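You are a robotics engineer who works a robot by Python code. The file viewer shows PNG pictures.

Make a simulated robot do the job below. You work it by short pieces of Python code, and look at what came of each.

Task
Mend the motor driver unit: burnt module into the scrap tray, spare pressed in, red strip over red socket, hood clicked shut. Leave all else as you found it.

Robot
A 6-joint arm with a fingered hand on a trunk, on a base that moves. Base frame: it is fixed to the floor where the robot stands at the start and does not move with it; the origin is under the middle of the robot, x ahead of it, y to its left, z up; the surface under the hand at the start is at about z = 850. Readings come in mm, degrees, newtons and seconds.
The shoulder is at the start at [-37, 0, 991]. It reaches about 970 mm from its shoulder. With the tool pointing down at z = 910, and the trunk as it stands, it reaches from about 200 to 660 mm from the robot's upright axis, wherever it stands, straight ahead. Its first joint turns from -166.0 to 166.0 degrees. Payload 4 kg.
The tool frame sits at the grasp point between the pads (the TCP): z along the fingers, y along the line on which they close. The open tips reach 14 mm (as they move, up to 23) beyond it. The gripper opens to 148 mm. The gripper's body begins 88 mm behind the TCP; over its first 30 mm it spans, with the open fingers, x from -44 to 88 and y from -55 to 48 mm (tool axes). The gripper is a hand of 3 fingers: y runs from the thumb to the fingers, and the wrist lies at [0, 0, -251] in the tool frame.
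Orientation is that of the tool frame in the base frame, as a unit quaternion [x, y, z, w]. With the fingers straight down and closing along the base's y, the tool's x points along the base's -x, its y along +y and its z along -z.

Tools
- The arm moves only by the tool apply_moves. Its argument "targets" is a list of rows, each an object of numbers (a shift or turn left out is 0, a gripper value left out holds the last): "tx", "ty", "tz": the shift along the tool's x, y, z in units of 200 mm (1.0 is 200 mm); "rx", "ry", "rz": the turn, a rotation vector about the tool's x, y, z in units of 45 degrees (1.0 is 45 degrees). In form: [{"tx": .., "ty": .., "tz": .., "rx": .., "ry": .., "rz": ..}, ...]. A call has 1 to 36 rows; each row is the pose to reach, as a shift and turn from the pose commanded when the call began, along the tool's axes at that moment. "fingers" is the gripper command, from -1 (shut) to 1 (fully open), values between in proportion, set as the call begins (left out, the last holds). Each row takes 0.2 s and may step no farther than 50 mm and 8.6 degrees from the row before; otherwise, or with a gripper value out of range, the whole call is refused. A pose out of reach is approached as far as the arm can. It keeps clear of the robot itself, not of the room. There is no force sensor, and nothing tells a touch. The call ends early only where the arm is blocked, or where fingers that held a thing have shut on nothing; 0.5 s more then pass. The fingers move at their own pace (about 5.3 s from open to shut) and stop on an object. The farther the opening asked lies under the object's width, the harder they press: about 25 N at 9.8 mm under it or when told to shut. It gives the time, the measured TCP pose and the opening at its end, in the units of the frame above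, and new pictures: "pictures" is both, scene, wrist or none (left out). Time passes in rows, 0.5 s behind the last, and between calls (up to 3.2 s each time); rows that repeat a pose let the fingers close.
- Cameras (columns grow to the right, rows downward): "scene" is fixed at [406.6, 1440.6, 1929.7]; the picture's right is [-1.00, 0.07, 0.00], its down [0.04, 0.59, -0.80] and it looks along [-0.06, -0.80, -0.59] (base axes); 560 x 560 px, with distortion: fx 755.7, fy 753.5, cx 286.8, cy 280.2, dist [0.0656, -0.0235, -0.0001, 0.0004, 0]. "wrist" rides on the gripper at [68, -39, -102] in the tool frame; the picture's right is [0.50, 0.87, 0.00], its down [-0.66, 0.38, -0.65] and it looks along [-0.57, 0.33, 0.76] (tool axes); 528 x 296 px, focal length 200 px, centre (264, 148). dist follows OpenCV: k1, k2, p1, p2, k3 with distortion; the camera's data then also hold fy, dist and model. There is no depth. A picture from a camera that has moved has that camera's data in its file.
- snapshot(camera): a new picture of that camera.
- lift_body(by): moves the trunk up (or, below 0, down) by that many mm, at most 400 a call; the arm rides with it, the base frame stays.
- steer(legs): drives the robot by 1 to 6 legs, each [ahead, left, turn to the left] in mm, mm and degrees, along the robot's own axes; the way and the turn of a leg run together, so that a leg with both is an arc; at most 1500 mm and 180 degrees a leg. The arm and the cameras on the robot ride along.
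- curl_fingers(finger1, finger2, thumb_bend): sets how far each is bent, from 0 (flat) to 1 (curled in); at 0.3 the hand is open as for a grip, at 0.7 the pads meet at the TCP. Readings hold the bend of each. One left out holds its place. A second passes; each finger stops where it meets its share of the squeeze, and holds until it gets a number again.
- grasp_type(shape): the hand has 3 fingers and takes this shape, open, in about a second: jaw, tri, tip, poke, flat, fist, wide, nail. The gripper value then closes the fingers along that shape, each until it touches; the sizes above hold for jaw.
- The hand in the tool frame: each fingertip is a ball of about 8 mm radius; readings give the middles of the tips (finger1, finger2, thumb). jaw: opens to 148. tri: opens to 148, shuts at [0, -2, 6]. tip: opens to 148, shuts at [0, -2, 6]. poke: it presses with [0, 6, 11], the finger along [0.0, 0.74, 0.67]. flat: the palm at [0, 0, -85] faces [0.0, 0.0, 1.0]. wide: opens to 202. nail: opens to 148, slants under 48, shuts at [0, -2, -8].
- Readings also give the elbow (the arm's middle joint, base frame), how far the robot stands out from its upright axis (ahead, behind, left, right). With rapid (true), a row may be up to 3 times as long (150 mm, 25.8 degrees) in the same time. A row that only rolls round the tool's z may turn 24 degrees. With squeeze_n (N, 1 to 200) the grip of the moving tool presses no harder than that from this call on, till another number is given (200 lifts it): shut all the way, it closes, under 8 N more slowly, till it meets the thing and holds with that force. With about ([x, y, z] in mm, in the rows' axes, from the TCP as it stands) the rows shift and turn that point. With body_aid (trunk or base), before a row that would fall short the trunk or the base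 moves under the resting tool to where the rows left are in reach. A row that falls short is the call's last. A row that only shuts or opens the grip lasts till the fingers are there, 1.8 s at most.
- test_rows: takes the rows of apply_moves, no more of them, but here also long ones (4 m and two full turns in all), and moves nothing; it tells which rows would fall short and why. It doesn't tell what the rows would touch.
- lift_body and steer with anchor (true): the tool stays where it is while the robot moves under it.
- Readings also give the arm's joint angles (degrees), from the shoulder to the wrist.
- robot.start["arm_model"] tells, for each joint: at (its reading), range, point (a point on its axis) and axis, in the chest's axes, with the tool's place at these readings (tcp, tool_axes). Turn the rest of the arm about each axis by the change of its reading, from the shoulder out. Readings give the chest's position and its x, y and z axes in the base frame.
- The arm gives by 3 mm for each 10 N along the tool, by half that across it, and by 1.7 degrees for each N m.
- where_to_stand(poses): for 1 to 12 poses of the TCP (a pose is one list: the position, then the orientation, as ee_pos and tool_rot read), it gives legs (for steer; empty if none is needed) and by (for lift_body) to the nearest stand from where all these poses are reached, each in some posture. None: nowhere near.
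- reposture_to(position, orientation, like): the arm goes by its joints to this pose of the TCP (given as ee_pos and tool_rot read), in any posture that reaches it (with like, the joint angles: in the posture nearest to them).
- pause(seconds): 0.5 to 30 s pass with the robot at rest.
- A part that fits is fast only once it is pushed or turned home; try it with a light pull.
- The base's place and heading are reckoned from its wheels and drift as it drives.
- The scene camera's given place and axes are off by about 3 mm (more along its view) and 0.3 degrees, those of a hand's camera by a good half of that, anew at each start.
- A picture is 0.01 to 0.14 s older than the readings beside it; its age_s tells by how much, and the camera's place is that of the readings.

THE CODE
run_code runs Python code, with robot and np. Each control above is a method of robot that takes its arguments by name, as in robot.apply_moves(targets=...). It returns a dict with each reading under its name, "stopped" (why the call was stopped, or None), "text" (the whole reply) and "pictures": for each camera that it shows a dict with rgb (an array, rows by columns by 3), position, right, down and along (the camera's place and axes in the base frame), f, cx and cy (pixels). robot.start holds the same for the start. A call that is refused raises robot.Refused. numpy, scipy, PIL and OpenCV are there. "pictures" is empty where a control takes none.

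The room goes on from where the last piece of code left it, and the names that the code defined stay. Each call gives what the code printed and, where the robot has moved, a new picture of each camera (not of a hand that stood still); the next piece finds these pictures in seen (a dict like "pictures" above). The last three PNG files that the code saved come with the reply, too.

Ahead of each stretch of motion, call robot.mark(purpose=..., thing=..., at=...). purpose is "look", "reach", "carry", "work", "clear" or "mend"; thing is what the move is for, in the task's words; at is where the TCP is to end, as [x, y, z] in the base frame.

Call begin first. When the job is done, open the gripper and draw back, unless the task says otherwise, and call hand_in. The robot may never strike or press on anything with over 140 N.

Request:
begin()

```text
The code runs in /workdir/runs/start0.
time: 0.0
ee_pos: [261.1, 424.9, 1034.3]
tool_rot: [0.0, 1.0, 0.0, 0.0]
gripper_width: 148.1
shape: jaw
bend: [0.3, 0.3, 0.3]
fingertips: [[71.7, 40.9, 5.9], [-71.3, 40.7, 6.3], [-0.2, -82.1, 6.4]]
joint angles: [-61.2, 15.6, 0.0, 81.0, -10.3, 77.9, -27.1]
elbow: [97.6, 122.6, 1321.3]
trunk travel left (down, up): [-140.0, 177.0]
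robot x, y, heading: [-1.8, 1.4, -0.3]
stands out: [344.0, 316.0, 478.0, 260.0]
chest position: [-65.6, -0.7, 996.0]
chest axes: [[0.9798, 0.0, -0.1998], [0.0, 1.0, 0.0], [0.1998, 0.0, 0.9798]]
at 0 s; pictures: scene, wrist
```

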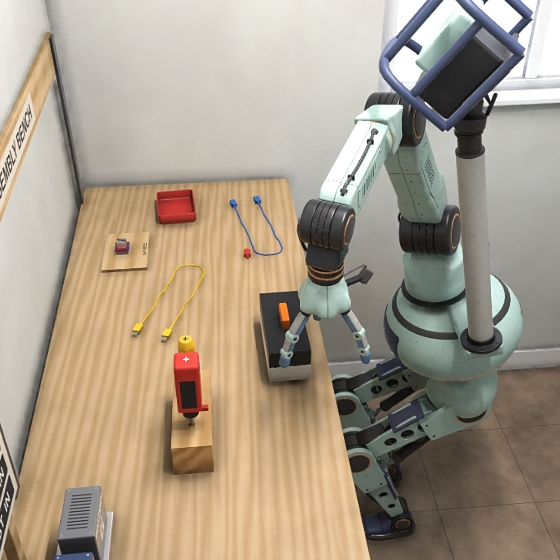

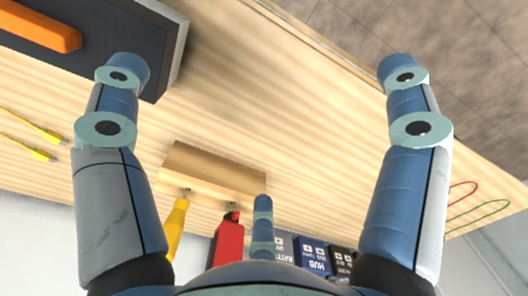

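```python
from PIL import Image
import cv2
s=robot.start
print(s.keys())
for k,v in s.items():
    if k not in('pictures',): print(k,v)
for c,p in s['pictures'].items():
    print(c,{k:v for k,v in p.items() if k!='rgb'})
def crop(p,box,sc,name):
    im=Image.fromarray(p['rgb'] if isinstance(p,dict) else p).crop(box)
    im=im.resize((int(im.width*sc),int(im.height*sc)),Image.LANCZOS); im.save(name)
sc=s['pictures']['scene']
crop(sc,(230,260,350,400),7,'a.png')
crop(sc,(90,170,300,290),5,'b.png')
crop(s['pictures']['wrist'],(0,0,528,296),2.5,'c.png')
```

```text
dict_keys(['stopped', 'text', 'time', 'ee_pos', 'tool_rot', 'gripper_width', 'shape', 'bend', 'fingertips', 'joint angles', 'elbow', 'trunk travel left (down, up)', 'robot x, y, heading', 'stands out', 'chest position', 'chest axes', 'pictures', 'arm_model'])
stopped None
text time: 0.0
ee_pos: [261.1, 424.9, 1034.3]
tool_rot: [0.0, 1.0, 0.0, 0.0]
gripper_width: 148.1
shape: jaw
bend: [0.3, 0.3, 0.3]
fingertips: [[71.7, 40.9, 5.9], [-71.3, 40.7, 6.3], [-0.2, -82.1, 6.4]]
joint angles: [-61.2, 15.6, 0.0, 81.0, -10.3, 77.9, -27.1]
elbow: [97.6, 122.6, 1321.3]
trunk travel left (down, up): [-140.0, 177.0]
robot x, y, heading: [-1.8, 1.4, -0.3]
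stands out: [344.0, 316.0, 478.0, 260.0]
chest position: [-65.6, -0.7, 996.0]
chest axes: [[0.9798, 0.0, -0.1998], [0.0, 1.0, 0.0], [0.1998, 0.0, 0.9798]]
time 0.0
ee_pos [261.1, 424.9, 1034.3]
tool_rot [0.0, 1.0, 0.0, 0.0]
gripper_width 148.1
shape jaw
bend [0.3, 0.3, 0.3]
fingertips [[71.7, 40.9, 5.9], [-71.3, 40.7, 6.3], [-0.2, -82.1, 6.4]]
joint angles [-61.2, 15.6, 0.0, 81.0, -10.3, 77.9, -27.1]
elbow [97.6, 122.6, 1321.3]
trunk travel left (down, up) [-140.0, 177.0]
robot x, y, heading [-1.8, 1.4, -0.3]
stands out [344.0, 316.0, 478.0, 260.0]
chest position [-65.6, -0.7, 996.0]
chest axes [[0.9798, 0.0, -0.1998], [0.0, 1.0, 0.0], [0.1998, 0.0, 0.9798]]
arm_model {'at': [-61.21, 15.64, 0.0, 81.05, -10.33, 77.89, -27.09], 'range': [[-164.0, 164.0], [-84.0, 118.0], [0.0, 0.0], [2.0, 147.0], [-164.0, 164.0], [-115.0, 115.0], [-172.0, 172.0]], 'point': [[30.0, 0.0, -167.5], [30.0, 0.0, 0.0], [44.6, 26.5, 108.2], [96.2, 120.6, 350.3], [151.3, 220.7, 375.2], [263.7, 425.3, 347.8], [277.7, 425.3, 279.2]], 'axis': [[0.0, 0.0, -1.0], [-0.8764, 0.4816, 0.0], [0.0, 0.0, 0.0], [-0.8764, 0.4816, 0.0], [0.4783, 0.8704, -0.1165], [-0.8723, 0.4555, -0.1781], [0.2, 0.0, -0.9798]], 'slides': [False, False, False, False, False, False, False], 'tcp': [313.8, 425.3, 102.2], 'tool_axes': [[-0.9798, 0.0001, -0.2], [0.0001, 1.0, 0.0], [0.2, 0.0, -0.9798]]}
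scene {'position': array([ 406.6, 1440.6, 1929.7]), 'right': array([-0.9974,  0.0723,  0.    ]), 'down': array([ 0.043 ,  0.5931, -0.804 ]), 'along': array([-0.0582, -0.8019, -0.5946]), 'f': 755.7, 'cx': 286.8, 'cy': 280.2, 'fy': 753.5, 'dist': array([ 0.0656, -0.0235, -0.0001,  0.0004,  0.    ]), 'model': 'radial', 'age_s': 0.037}
wrist {'position': array([ 194.7,  386.2, 1135.4]), 'right': array([-5.002e-01,  8.659e-01,  6.000e-04]), 'down': array([0.6557, 0.3784, 0.6534]), 'along': array([ 0.5656,  0.3271, -0.757 ]), 'f': 200.2, 'cx': 264.0, 'cy': 148.0, 'age_s': 0.043}
at 0 s; pictures: a.png, b.png, c.png
```

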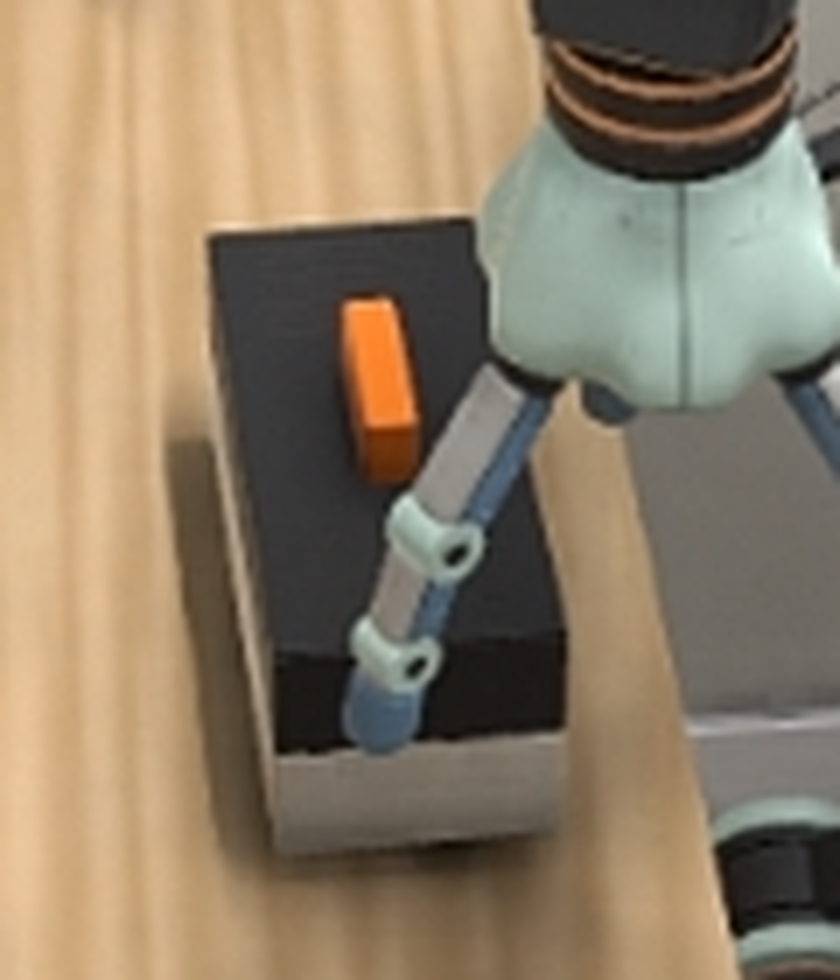

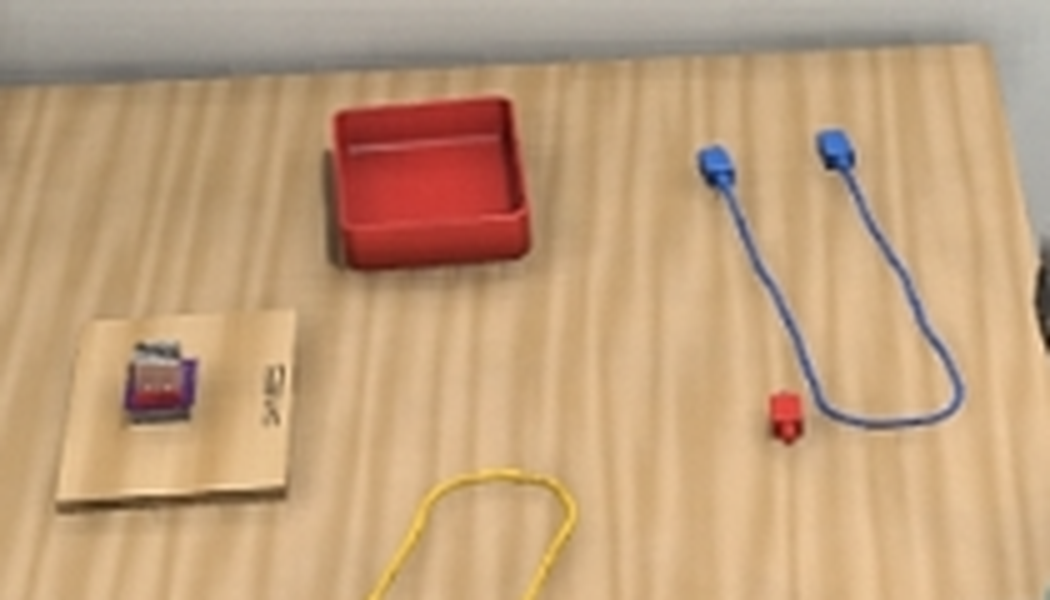

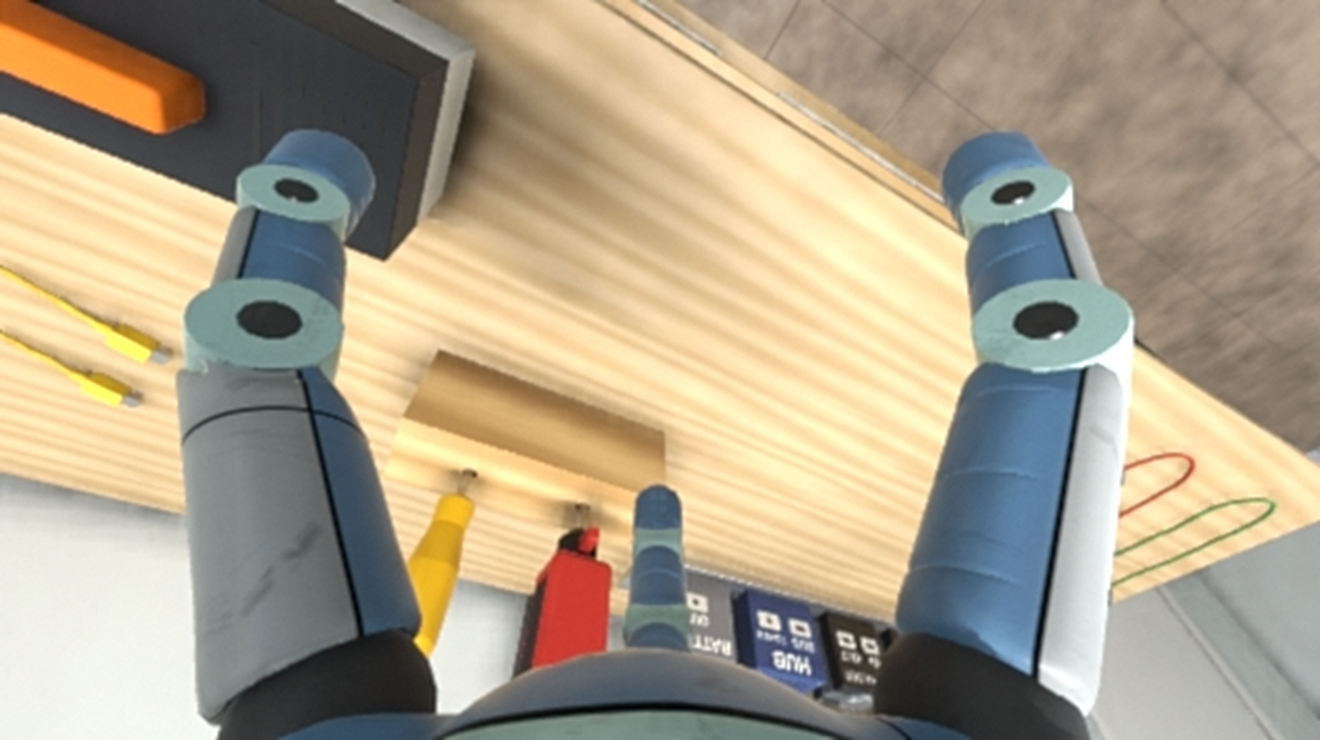

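```python
from scipy.spatial.transform import Rotation as Rot
np.set_printoptions(precision=1,suppress=True,linewidth=150)
def ray(p,u,v):
    f=p['f'];fy=p.get('fy',f)
    if 'dist' in p:
        K=np.array([[f,0,p['cx']],[0,fy,p['cy']],[0,0,1]])
        x,y=cv2.undistortPoints(np.array([[[u,v]]],float),K,np.array(p['dist'])).ravel()
    else: x,y=(u-p['cx'])/f,(v-p['cy'])/fy
    d=x*np.array(p['right'])+y*np.array(p['down'])+np.array(p['along'])
    return np.array(p['position'],float),d/np.linalg.norm(d)
def onz(p,u,v,z):
    o,d=ray(p,u,v); return o+d*(z-o[2])/d[2]
def proj(p,X):
    X=np.atleast_2d(X)-p['position']
    x=X@p['right']/(X@p['along']);y=X@p['down']/(X@p['along'])
    if 'dist' in p:
        k1,k2,p1,p2,k3=p['dist'];r=x*x+y*y;g=1+k1*r+k2*r*r+k3*r**3
        x,y=x*g+2*p1*x*y+p2*(r+2*x*x),y*g+p1*(r+2*y*y)+2*p2*x*y
    return np.c_[p['f']*x+p['cx'],p.get('fy',p['f'])*y+p['cy']]
def tri(*obs):
    A=np.zeros((3,3));b=np.zeros(3);rs=[ray(*o) for o in obs]
    for o,d in rs:
        M=np.eye(3)-np.outer(d,d);A+=M;b+=M@o
    X=np.linalg.solve(A,b)
    return X,[round(float(np.linalg.norm(np.cross(X-o,d))),1) for o,d in rs]
S0=s['pictures']['scene'];W0=s['pictures']['wrist']
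a=lambda x,y:(S0,230+x/7,260+y/7)
b=lambda x,y:(S0,90+x/5,170+y/5)
c=lambda x,y:(W0,x/2.5,y/2.5)
print('hood top far-left',tri(a(275,652),c(385,259)))
print('hood top near-left',tri(a(567,630),c(417,78)))
print('hood bottom near-left',tri(a(565,730),c(447,60)))
print('base bottom near-left',tri(a(560,830),c(474,50)))
print('handle top far-left',tri(a(365,430),c(163,133)))
print('handle top near-left',tri(a(415,426),c(160,92)))
for n,q in dict(bl=a(277,857),br=a(560,830)).items(): print(n,onz(*q,850))
for z in(900,910,920):
  print(z,[onz(*a(*q),z) for q in[(208,235),(470,217),(275,652),(567,630)]])
print('tray',[onz(*b(*q),850) for q in[(348,270),(528,258)]],[onz(*b(*q),880) for q in[(343,228),(528,212),(333,112),(512,96)]])
print('board',[onz(*b(*q),858) for q in[(57,500),(287,486),(296,311),(90,322)]])
print('spare',onz(*b(160,390),870))
print('table',[onz(S0,*q,850) for q in[(288,179),(85,187),(367,555),(20,500)]])
```

```text
hood top far-left (array([358.9, 330.2, 926.1]), [2.8, 2.8])
hood top near-left (array([275.4, 327. , 926.8]), [2.9, 2.9])
hood bottom near-left (array([275.7, 326.5, 888.8]), [2.1, 2.1])
base bottom near-left (array([276.8, 328.1, 851.1]), [1.8, 1.8])
handle top far-left (array([329.4, 258.2, 946.7]), [1.9, 1.9])
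handle top near-left (array([314.6, 258. , 946.8]), [2.2, 2.2])
bl [361.1 330.8 850. ]
br [278.2 325.6 850. ]
900 [array([369.9,  97.9, 900. ]), array([285.6,  94.4, 900. ]), array([359.2, 297.9, 900. ]), array([274. , 294.5, 900. ])]
910 [array([370.3, 110.9, 910. ]), array([286.8, 107.5, 910. ]), array([359.7, 309. , 910. ]), array([275.3, 305.6, 910. ])]
920 [array([370.6, 123.9, 920. ]), array([287.9, 120.6, 920. ]), array([360.1, 320.1, 920. ]), array([276.6, 316.7, 920. ])]
tray [array([ 620.9, -292.1,  850. ]), array([ 525.7, -297.5,  850. ])] [array([ 620.1, -285.9,  880. ]), array([ 523.4, -295.5,  880. ]), array([ 633.2, -409.4,  880. ]), array([ 535.2, -420.5,  880. ])]
board [array([746.3, -78.7, 858. ]), array([636.7, -82.6, 858. ]), array([ 643.8, -240.9,  858. ]), array([ 748.9, -237.6,  858. ])]
spare [ 703.2 -153.4  870. ]
table [array([ 261.2, -514.4,  850. ]), array([ 845.5, -506.9,  850. ]), array([226.7, 733.4, 850. ]), array([801.4, 583.2, 850. ])]
at 0 s; pictures: none, as the robot has not moved
```

```python
def snap(cam,n=1):
    ps=[robot.snapshot(camera=cam)['pictures'][cam] for _ in range(n)]
    p=dict(ps[-1]); p['rgb']=np.clip(np.mean([q['rgb'].astype(float) for q in ps],0)+.5,0,255).astype(np.uint8); return p
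S1=snap('scene',4)
print(np.abs(S1['rgb'].astype(float)-S0['rgb']).mean())
crop(S1,(100,225,155,275),18,'a.png')
crop(S1,(250,280,330,390),9,'b.png')
crop(S1,(0,0,560,560),2,'c.png')
print([onz(*a(*q),946.8) for q in[(343,300),(392,298),(365,430),(415,426)]])
print([onz(*a(*q),926.5) for q in[(208,235),(470,217),(275,652),(567,630)]])
print([onz(*c(*q),926.5) for q in[(385,259),(417,78),(0,112),(262,0)]])
```

```text
0.6607769982993197
[array([332.6, 194. , 946.8]), array([317.8, 194. , 946.8]), array([330.1, 255.6, 946.8]), array([315.5, 254.8, 946.8])]
[array([370.9, 132.4, 926.5]), array([288.7, 129.1, 926.5]), array([360.4, 327.3, 926.5]), array([277.4, 324. , 926.5])]
[array([355.6, 332.3, 926.5]), array([272.8, 328.6, 926.5]), array([364. , 193.5, 926.5]), array([275.3, 278.2, 926.5])]
at 0 s; pictures: a.png, b.png, c.png
```

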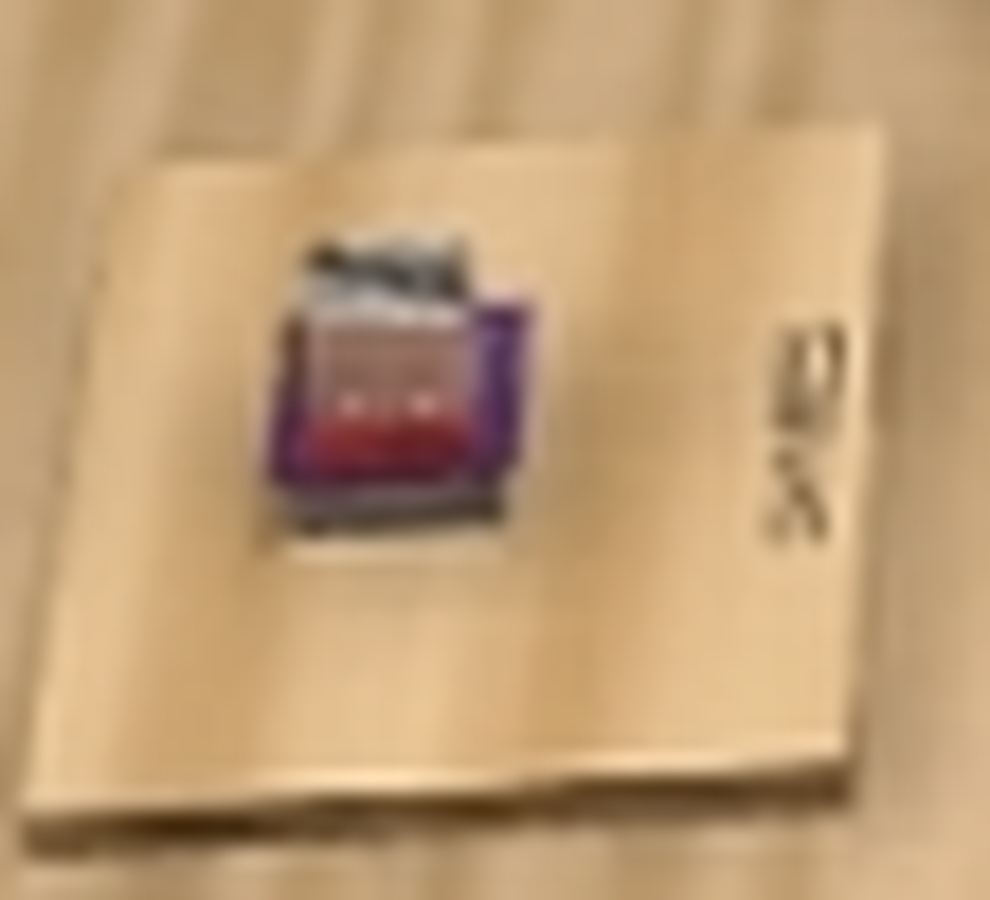

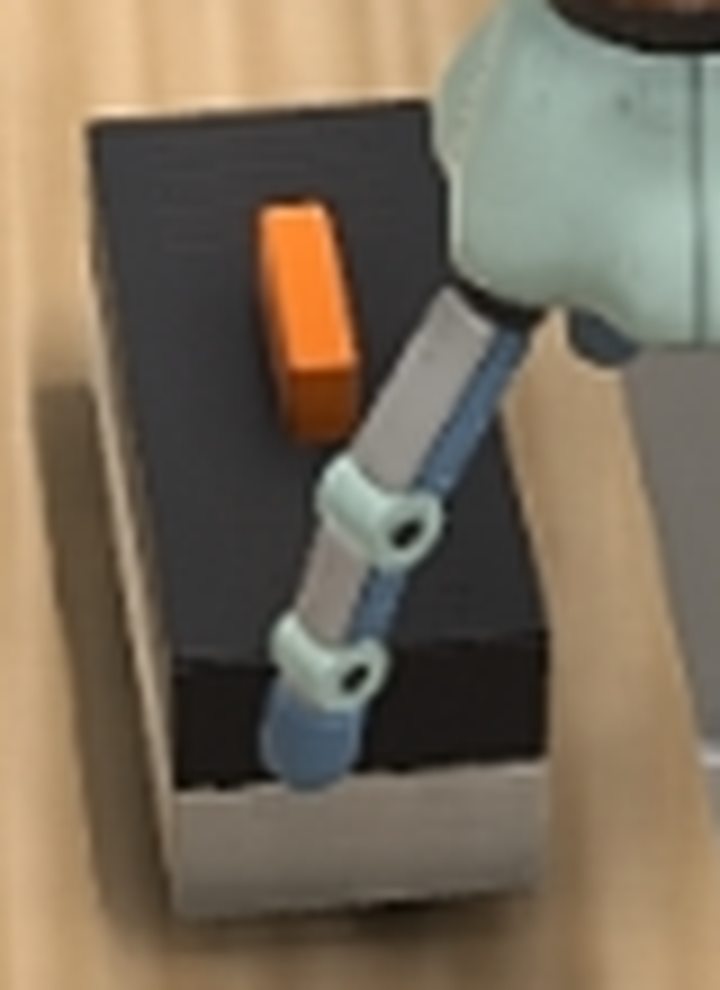

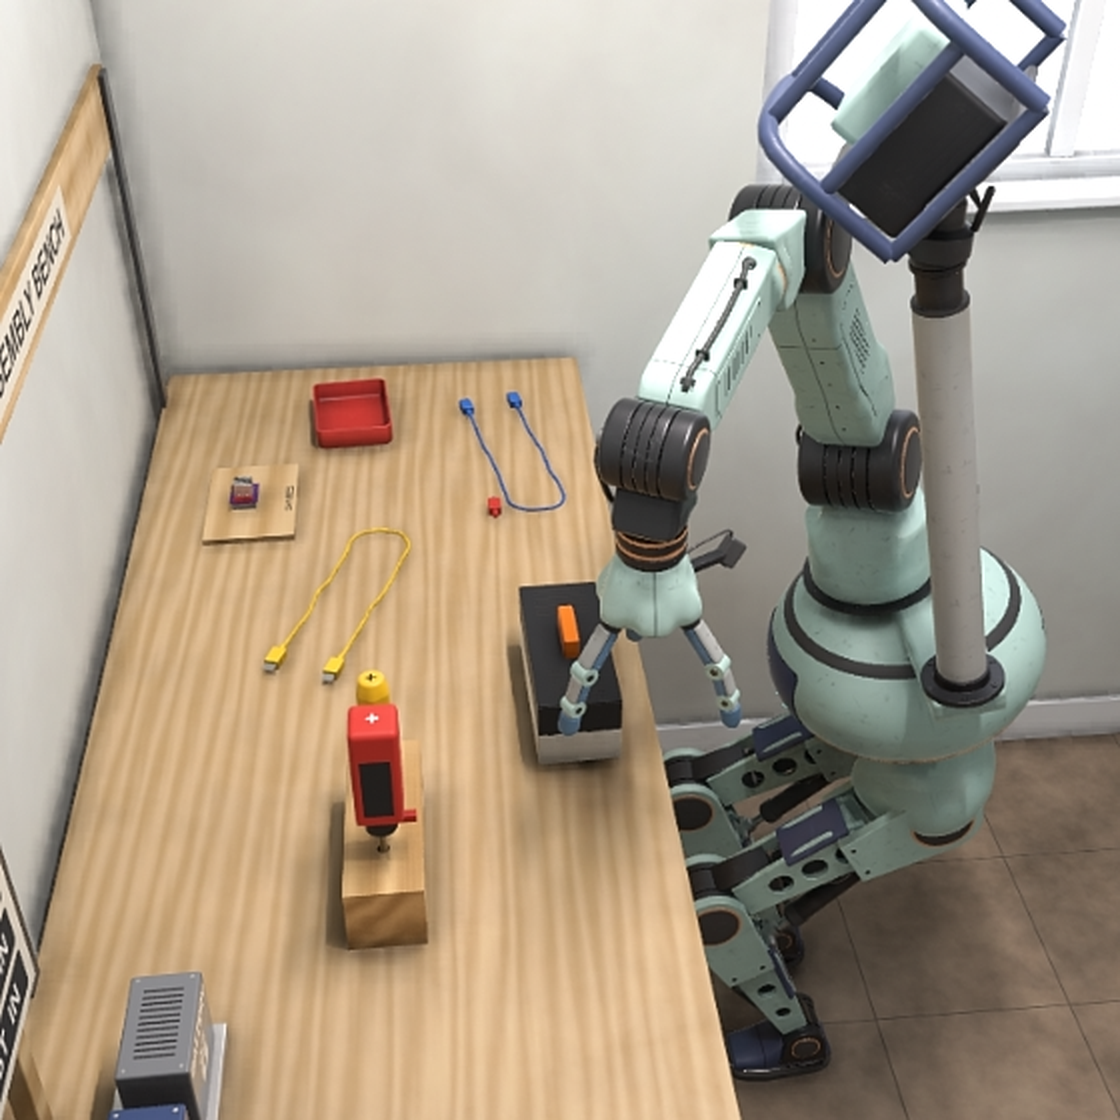

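```python
from scipy.spatial.transform import Slerp
R0=Rot.from_quat([0,1,0,0])
def Ryaw(psi): return Rot.from_euler('z',psi,degrees=True)*R0
cmd={'p':np.array(s['ee_pos'],float),'R':Rot.from_quat(s['tool_rot'])}
def rows_from(poses):
    out=[]
    for p,R in poses:
        t=cmd['R'].inv().apply(np.array(p)-cmd['p'])/200; r=(cmd['R'].inv()*R).as_rotvec(degrees=True)/45
        out.append(dict(tx=float(t[0]),ty=float(t[1]),tz=float(t[2]),rx=float(r[0]),ry=float(r[1]),rz=float(r[2])))
    return out
def plan(wps,v=40,w=7.8,blend=30,ramp=2.0):
    # wps: list of (pos,R); corners are rounded, speed ramps at both ends
    P=[cmd['p']]+[np.array(p,float) for p,_ in wps]; Rs=[cmd['R']]+[R for _,R in wps]
    L=[max(np.linalg.norm(P[i+1]-P[i]),np.degrees((Rs[i].inv()*Rs[i+1]).magnitude())*v/w,1e-6) for i in range(len(P)-1)]
    T=np.r_[0,np.cumsum(L)]; sl=Slerp(T,Rot.concatenate(Rs)); P=np.array(P)
    def at(t):
        h=min(blend,t,T[-1]-t); ts=np.clip(np.linspace(t-h,t+h,15),0,T[-1])
        return np.array([np.interp(ts,T,P[:,k]).mean() for k in range(3)]), sl(ts).mean()
    n=int(np.ceil(T[-1]/v))
    while True:
        k=np.arange(n)+.5; sp=np.minimum(1,np.minimum(k+.3,n-k+.3)/ramp); st=sp/sp.sum()*T[-1]
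        if st.max()<=v+1e-6: break
        n+=1
    return [at(min(t,T[-1])) for t in np.cumsum(st)]
log=[]
def show(r):
    R=Rot.from_quat(r['tool_rot'])
    print('stopped',r['stopped'],'t',r['time'],'pos',r['ee_pos'],'cmd',cmd['p'],'rot(zyx)',(R*R0.inv()).as_euler('ZYX',degrees=True).round(2).tolist(),'w',r['gripper_width'],'bend',r['bend'])
    print('  tips',r['fingertips'],'joints',r['joint angles'],'base',r['robot x, y, heading'],'chest',r['chest position'])
def run(poses,**kw):
    global last
    r=robot.apply_moves(targets=rows_from(poses),**kw)
    cmd['p'],cmd['R']=np.array(poses[-1][0],float),poses[-1][1]
    last=r;log.append(r);show(r)
    if r['stopped']: print(r['text'])
    return r
def go(wps,v=40,w=7.8,blend=30,hold=0,**kw):
    ps=plan(wps,v,w,blend); return run(ps+[ps[-1]]*hold,**kw)
def g(wd): return float(wd/148*2-1)
for psi in(0,-90,-180):
    print(psi,robot.test_rows(targets=rows_from([((450,100,1000),Ryaw(psi/2)),((703,-150,1000),Ryaw(psi)),((703,-150,890),Ryaw(psi))]))['text'])
    print(robot.where_to_stand(poses=[[703,-150,890,*Ryaw(psi).as_quat()],[703,-150,960,*Ryaw(psi).as_quat()],[578,-352,930,*Ryaw(psi).as_quat()],[323,226,900,*Ryaw(psi).as_quat()]]))
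ps=plan([((328,226,1000),Ryaw(-86.8))])
print(len(ps),robot.test_rows(targets=rows_from(ps))['text'])
robot.mark(purpose='reach',thing='hood handle',at=[328,226,948])
r=run(ps,fingers=g(60))
```

```text
0 would fall short: row 2, 3 (row 2: the arm is stretched; short by 99.0 mm and 0.0 degrees; no clear posture reaches the last pose from here; it does with the base 100.0 mm ahead and 0.0 to the left and the trunk moved by 150.0; it does with the tool turned by [0.0, -30.0, 0.0] degrees about the base axes; with body_aid the robot looks for a place from which the rows are in reach)
fingertips at the last pose, as now bent (base frame): [[632.0, -109.0, 884.0], [774.0, -109.0, 884.0], [703.0, -232.0, 884.0]]
{'stopped': None, 'text': 'legs: [[150.0, -75.0, 0.0]]\nby: 100.0', 'legs': [[150.0, -75.0, 0.0]], 'by': 100.0, 'pictures': {}}
-90 would fall short: row 2, 3 (row 2: the arm is stretched; short by 99.0 mm and 12.0 degrees; no clear posture reaches the last pose from here; it does with the base 100.0 mm ahead and 0.0 to the left and the trunk moved by 150.0; it does with the tool turned by [0.0, -30.0, 0.0] degrees about the base axes; with body_aid the robot looks for a place from which the rows are in reach)
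fingertips at the last pose, as now bent (base frame): [[744.0, -79.0, 884.0], [744.0, -221.0, 884.0], [621.0, -150.0, 884.0]]
{'stopped': None, 'text': 'legs: [[150.0, -75.0, 0.0]]\nby: 100.0', 'legs': [[150.0, -75.0, 0.0]], 'by': 100.0, 'pictures': {}}
-180 would fall short: row 2, 3 (row 2: the arm is stretched; short by 97.0 mm and 24.0 degrees; no clear posture reaches the last pose from here; it does with the base 100.0 mm ahead and 0.0 to the left and the trunk moved by 150.0; it does with the tool turned by [0.0, -30.0, 0.0] degrees about the base axes; with body_aid the robot looks for a place from which the rows are in reach)
fingertips at the last pose, as now bent (base frame): [[774.0, -191.0, 884.0], [632.0, -191.0, 884.0], [703.0, -68.0, 884.0]]
{'stopped': None, 'text': 'legs: [[150.0, -75.0, 0.0]]\nby: 100.0', 'legs': [[150.0, -75.0, 0.0]], 'by': 100.0, 'pictures': {}}
13 every row is in reach
fingertips at the last pose, as now bent (base frame): [[365.0, 300.0, 994.0], [373.0, 158.0, 994.0], [246.0, 222.0, 994.0]]
stopped None t 3.1 pos [328.0, 226.0, 1000.2] cmd [ 328.  226. 1000.] rot(zyx) [-86.84, 0.24, 0.09] w 60.8 bend [0.54, 0.54, 0.53]
  tips [[32.9, 19.0, 6.6], [-32.5, 18.5, 5.9], [-0.8, -37.8, 5.6]] joints [-36.3, -0.3, 0.0, 104.3, -7.2, 66.7, 35.4] base [-1.8, 1.4, -0.3] chest [-65.6, -0.7, 996.0]
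at 3 s; pictures: scene, wrist
```

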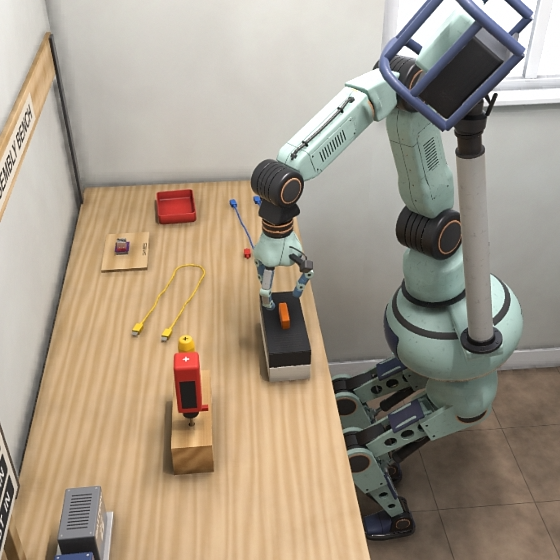

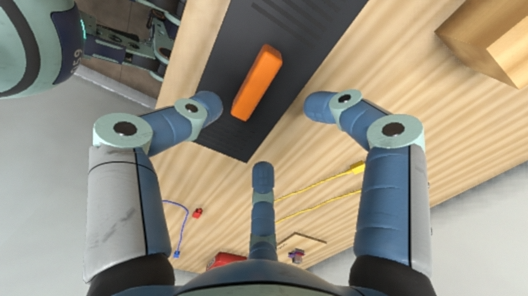

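```python
W1=snap('wrist',2);S2=snap('scene',2)
crop(W1,(170,0,380,180),6,'a.png')
crop(S2,(235,240,335,390),7,'b.png')
crop(W1,(260,220,340,275),12,'c.png')
print({k:v for k,v in W1.items() if k!='rgb'})
```

```text
{'position': array([ 284.9,  290.8, 1102. ]), 'right': array([0.8, 0.5, 0. ]), 'down': array([ 0.4, -0.6,  0.7]), 'along': array([ 0.4, -0.5, -0.8]), 'f': 200.2, 'cx': 264.0, 'cy': 148.0, 'age_s': 0.024}
at 3 s; pictures: a.png, b.png, c.png
```

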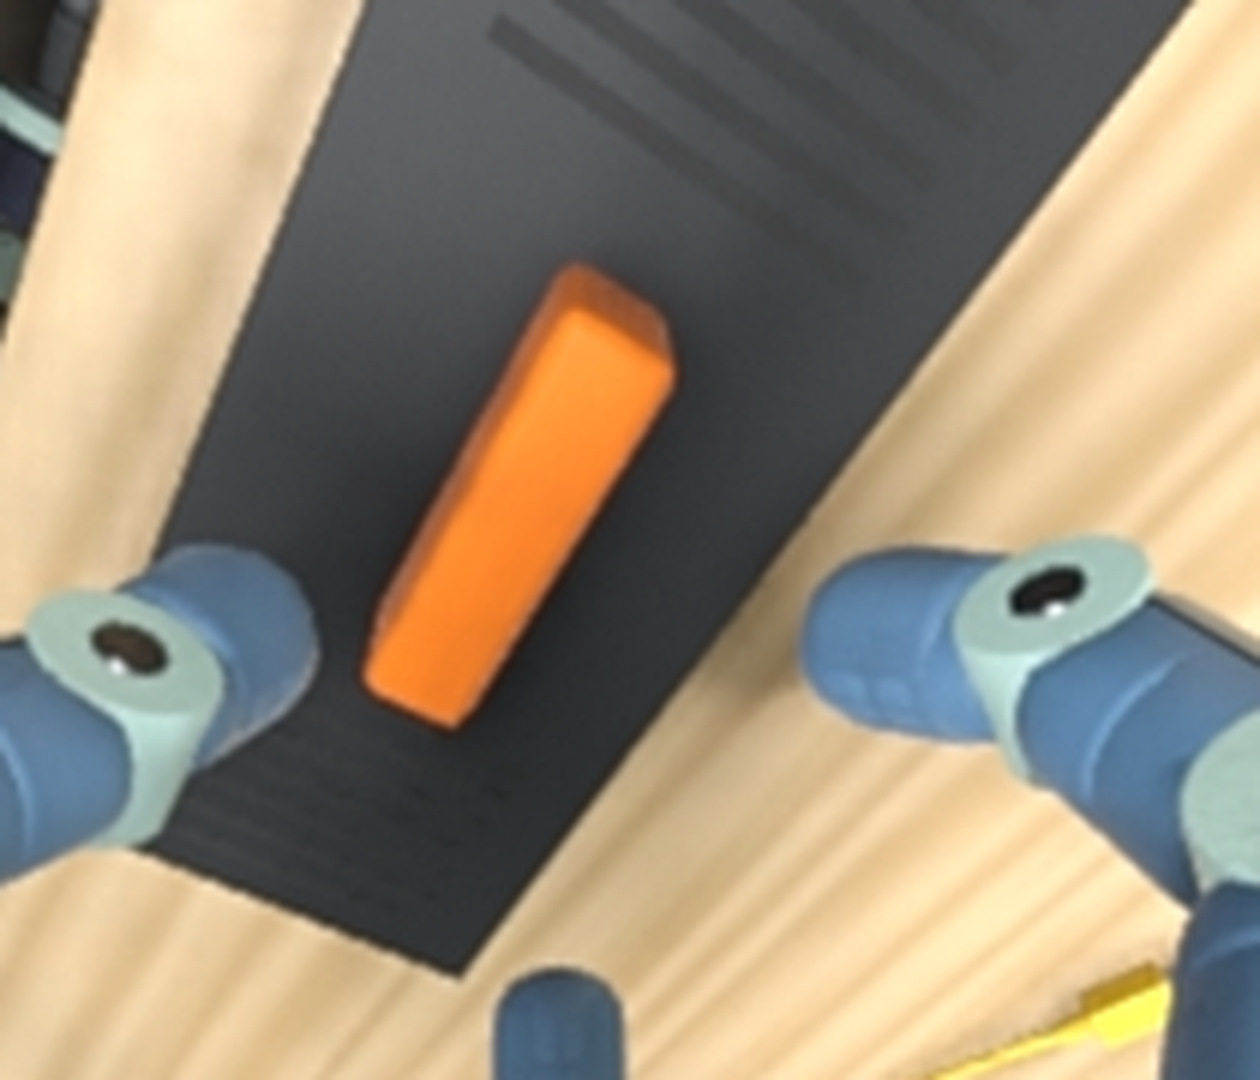

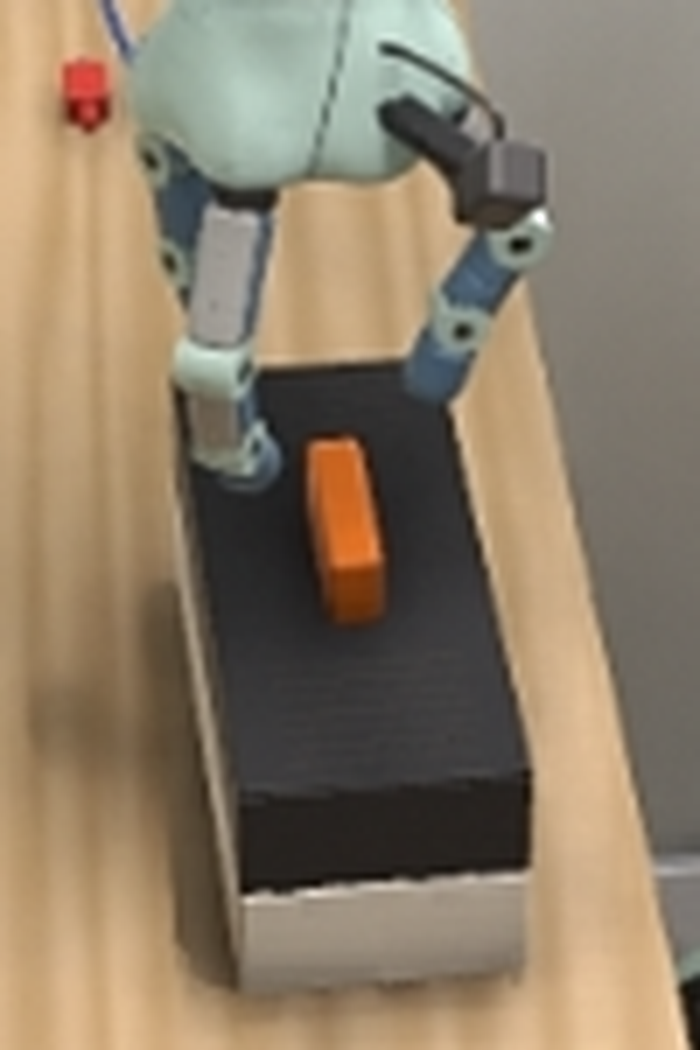

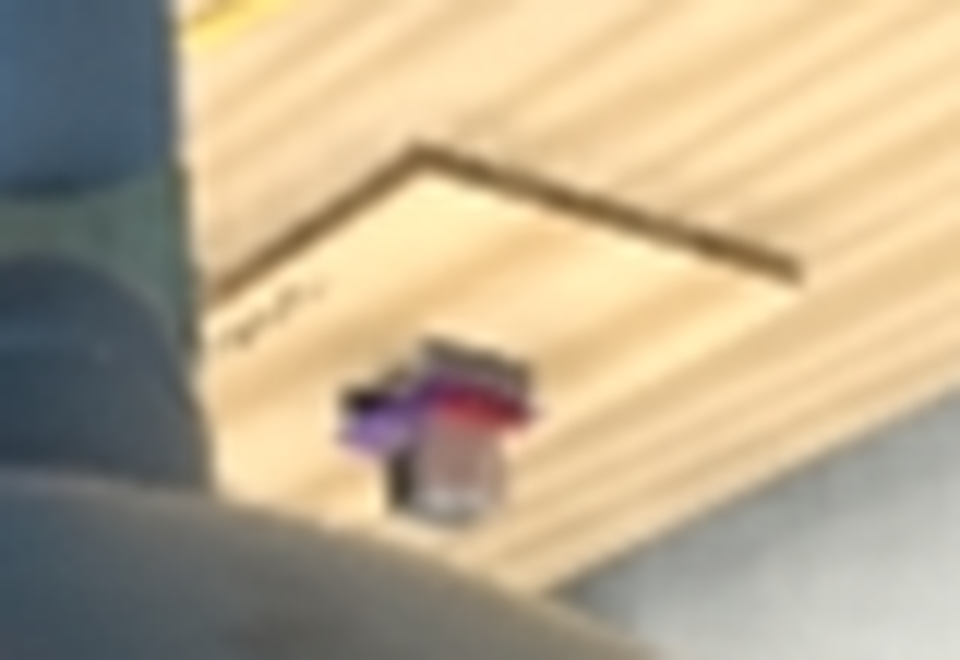

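```python
d=lambda x,y:(W1,170+x/6,y/6)
print(tri(d(680,372),c(163,135)),tri(d(680,372),a(365,430)))
print(tri(d(572,302),c(160,90)),tri(d(572,302),a(415,426)))
print(tri(d(455,733),a(343,300)),tri(d(360,685),a(392,298)))
print('hood corner',tri(d(462,980),a(208,235)))
for z in(945,947,949):
    H=np.array([onz(*d(*q),z) for q in[(572,302),(680,372),(455,733),(360,685)]]);print(z,H,H.mean(0))
for z in (925,927):
  E=np.array([onz(*d(*q),z) for q in[(365,0),(150,555),(1195,0),(462,980),(140,850),(575,258)]]);print(E)
  print(np.degrees(np.arctan2(*(E[0]-E[1])[:2])),np.degrees(np.arctan2(*(E[2]-E[3])[:2])))
R=Rot.from_quat(last['tool_rot'])
tips=R.apply(last['fingertips'])+last['ee_pos']
print((proj(W1,tips)-[170,0])*6,(proj(S2,tips)-[235,240])*7)
```

```text
(array([324.9, 260.4, 949.3]), [2.3, 2.3]) (array([327.2, 257.1, 946.3]), [3.2, 3.2])
(array([309.5, 259.7, 948.4]), [2.2, 2.2]) (array([311.9, 256.7, 946.9]), [3.8, 3.8])
(array([330.3, 193.2, 944.1]), [2.7, 2.7]) (array([314.7, 192.5, 943.5]), [3.3, 3.3])
hood corner (array([369.8, 121.8, 916.4]), [1.7, 1.7])
945 [[308.5 257.3 945. ]
 [324.4 258.  945. ]
 [327.6 195.7 945. ]
 [311.4 195.3 945. ]] [318.  226.6 945. ]
947 [[308.2 257.8 947. ]
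 [323.9 258.4 947. ]
 [327.  196.9 947. ]
 [311.  196.5 947. ]] [317.5 227.4 947. ]
949 [[307.9 258.2 949. ]
 [323.4 258.8 949. ]
 [326.5 198.1 949. ]
 [310.7 197.7 949. ]] [317.1 228.2 949. ]
[[272.6 267.4 925. ]
 [276.5 186.2 925. ]
 [355.1 321.5 925. ]
 [364.6 131.5 925. ]
 [296.3 128.3 925. ]
 [308.8 257.9 925. ]]
-2.7861420783091897 -2.8591696909482276
[[272.7 267.6 927. ]
 [276.6 187.3 927. ]
 [354.3 321.1 927. ]
 [363.7 133.3 927. ]
 [296.2 130.1 927. ]
 [308.6 258.2 927. ]]
-2.7861420783091764 -2.85916969094821
[[ 894.5  630.4]
 [ 563.6 1020.1]
 [ 235.7  641.2]] [[278.  455. ]
 [254.3 317.4]
 [458.7 366.4]]
at 3 s; pictures: none, as the robot has not moved
```

```python
PSI_H=-87.15
HG=np.array([323.0,227.3,943.0])
robot.mark(purpose='reach',thing='hood handle',at=HG.tolist())
r=go([(HG,Ryaw(PSI_H))],v=15,fingers=g(40))
r=run([(HG,Ryaw(PSI_H))]*2,fingers=-1)
```

```text
stopped None t 4.8 pos [324.0, 227.3, 945.5] cmd [323.  227.3 943. ] rot(zyx) [-87.32, 0.17, -0.16] w 39.2 bend [0.6, 0.6, 0.59]
  tips [[22.9, 13.2, 5.1], [-22.0, 13.3, 5.0], [0.2, -26.8, 6.0]] joints [-36.0, 2.3, 0.0, 110.6, -7.8, 58.0, 36.8] base [-1.8, 1.4, -0.3] chest [-65.9, -0.9, 996.0]
stopped None t 7.8 pos [322.8, 227.0, 945.0] cmd [323.  227.3 943. ] rot(zyx) [-87.25, 0.0, -0.16] w 18.2 bend [0.7, 0.71, 0.63]
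  tips [[8.0, 6.7, 1.7], [-2.6, 6.6, 4.6], [0.3, -19.4, 4.6]] joints [-35.9, 2.3, 0.0, 110.6, -7.8, 58.1, 36.8] base [-1.8, 1.4, -0.3] chest [-65.7, -1.2, 996.0]
at 8 s; pictures: scene, wrist
```

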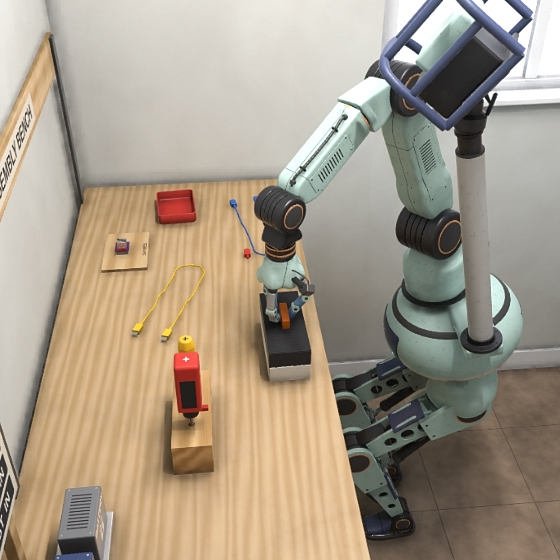

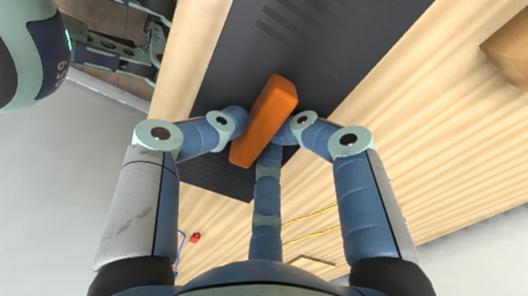

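```python
W2=seen['wrist'];S3=seen['scene'];r_hg=last
robot.mark(purpose='work',thing='hood',at=(HG+[0,0,30]).tolist())
r=go([(HG+[0,0,30],Ryaw(PSI_H))],v=5)
W3=snap('wrist');S4=snap('scene')
crop(np.vstack([W2['rgb'],W3['rgb']]),(0,0,528,592),2.2,'a.png')
crop(np.hstack([S3['rgb'][250:390,240:330],S4['rgb'][250:390,240:330]]),(0,0,180,140),7,'b.png')
```

```text
stopped None t 9.8 pos [322.6, 229.1, 972.2] cmd [323.  227.3 973. ] rot(zyx) [-87.16, 0.16, 0.0] w 17.2 bend [0.71, 0.71, 0.63]
  tips [[7.4, 6.0, 1.5], [-3.6, 6.2, 4.4], [-0.1, -19.8, 5.6]] joints [-36.6, 0.7, 0.0, 107.9, -7.6, 62.3, 36.8] base [-1.8, 1.4, -0.3] chest [-65.5, -0.7, 996.0]
at 10 s; pictures: scene, wrist, a.png, b.png
```

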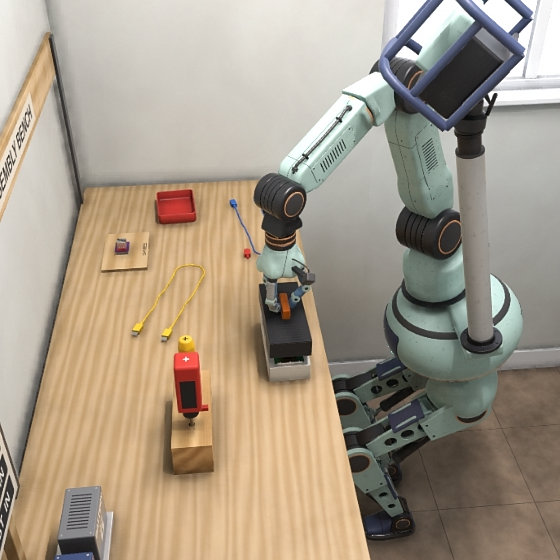

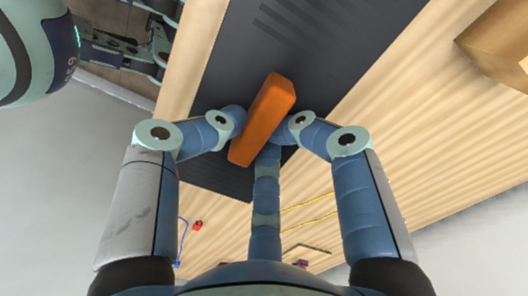

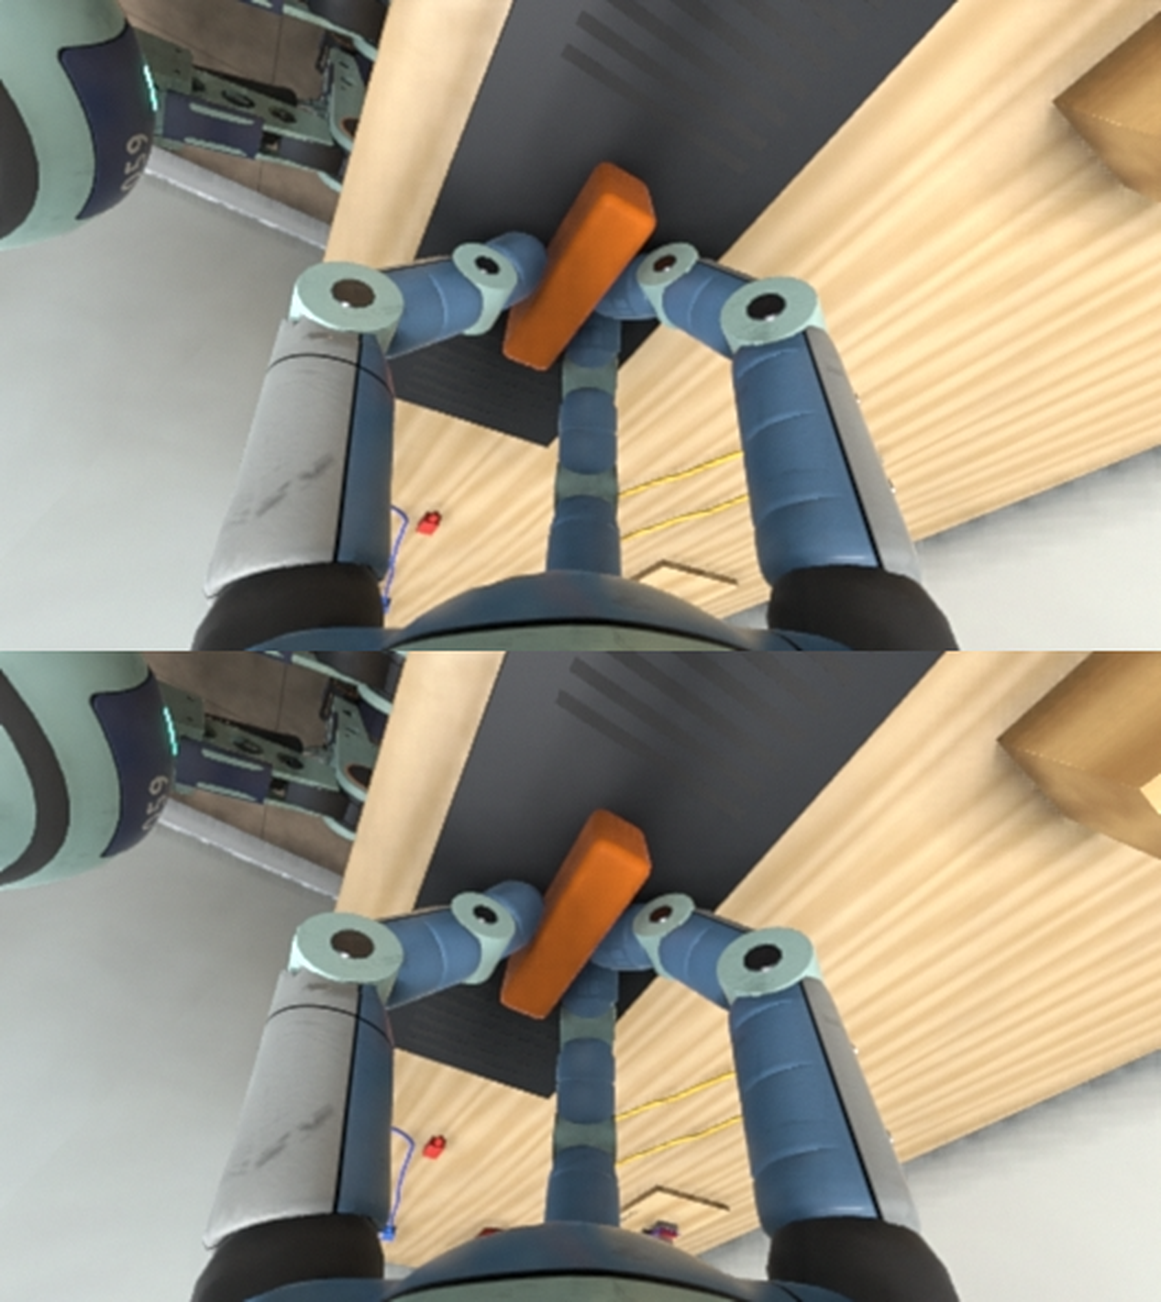

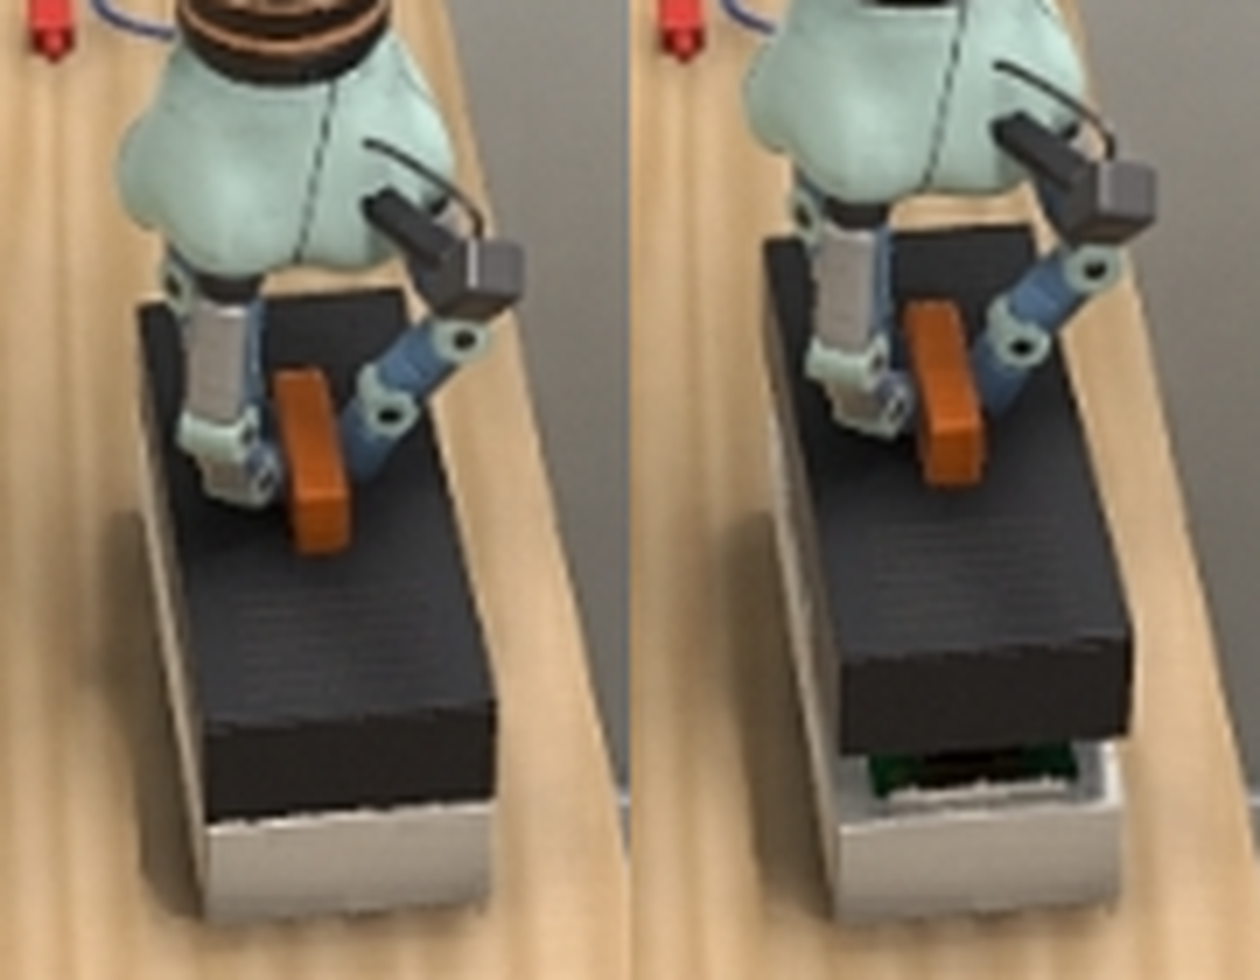

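```python
e=lambda x,y:(S1,x/2,y/2)
print('stand',[onz(*e(*q),850) for q in[(427,942),(348,947)]],onz(W1,434,32,850),onz(W0,439/2.5,351/2.5,850))
print('cable',[onz(*e(*q),852) for q in[(330,680),(360,625),(390,580),(409,545),(390,530)]])
print('blue',[onz(*e(*q),852) for q in[(494,515),(530,510),(565,495)]])
```

```text
stand [array([472.9, 547.7, 850. ]), array([542.8, 547.8, 850. ])] [469.  355.4 850. ] [472.6 360.8 850. ]
cable [array([579.6, 185.7, 852. ]), array([551.2,  92.7, 852. ]), array([519.6,  10.4, 852. ]), array([498.3, -58.8, 852. ]), array([522.1, -92.2, 852. ])]
blue [array([ 393.4, -115.5,  852. ]), array([ 348. , -123.3,  852. ]), array([ 301.9, -153.8,  852. ])]
at 10 s; pictures: none, as the robot has not moved
```

```python
HP=np.array([458.,205.,906.]);RH=Ryaw(PSI_H)
robot.mark(purpose='carry',thing='hood',at=HP.tolist())
ps=plan([(HG+[0,0,65],RH),((458,205,1008),RH),(HP+[0,0,12],RH)],v=26,blend=25)
ps+=[(HP+[0,0,z],RH) for z in(7,3,0.5)]
print(robot.test_rows(targets=rows_from(ps))['text'])
r=run(ps)
W4=snap('wrist');S5=snap('scene',3)
crop(W4,(0,0,528,296),2.5,'a.png')
crop(S5,(190,270,330,390),9,'b.png')
```

```text
every row is in reach
fingertips at the last pose, as now bent (base frame): [[464.0, 213.0, 904.0], [464.0, 203.0, 901.0], [438.0, 204.0, 901.0]]
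stopped None t 13.3 pos [458.3, 204.3, 905.8] cmd [458.  205.  906.5] rot(zyx) [-87.16, 0.08, -0.08] w 17.2 bend [0.72, 0.71, 0.63]
  tips [[3.6, 6.0, 2.1], [-6.6, 3.6, 5.6], [0.9, -21.7, 6.7]] joints [-24.2, 19.1, 0.0, 90.5, -5.3, 60.0, 23.7] base [-1.8, 1.4, -0.3] chest [-65.5, -0.7, 996.0]
at 13 s; pictures: scene, wrist, a.png, b.png
```

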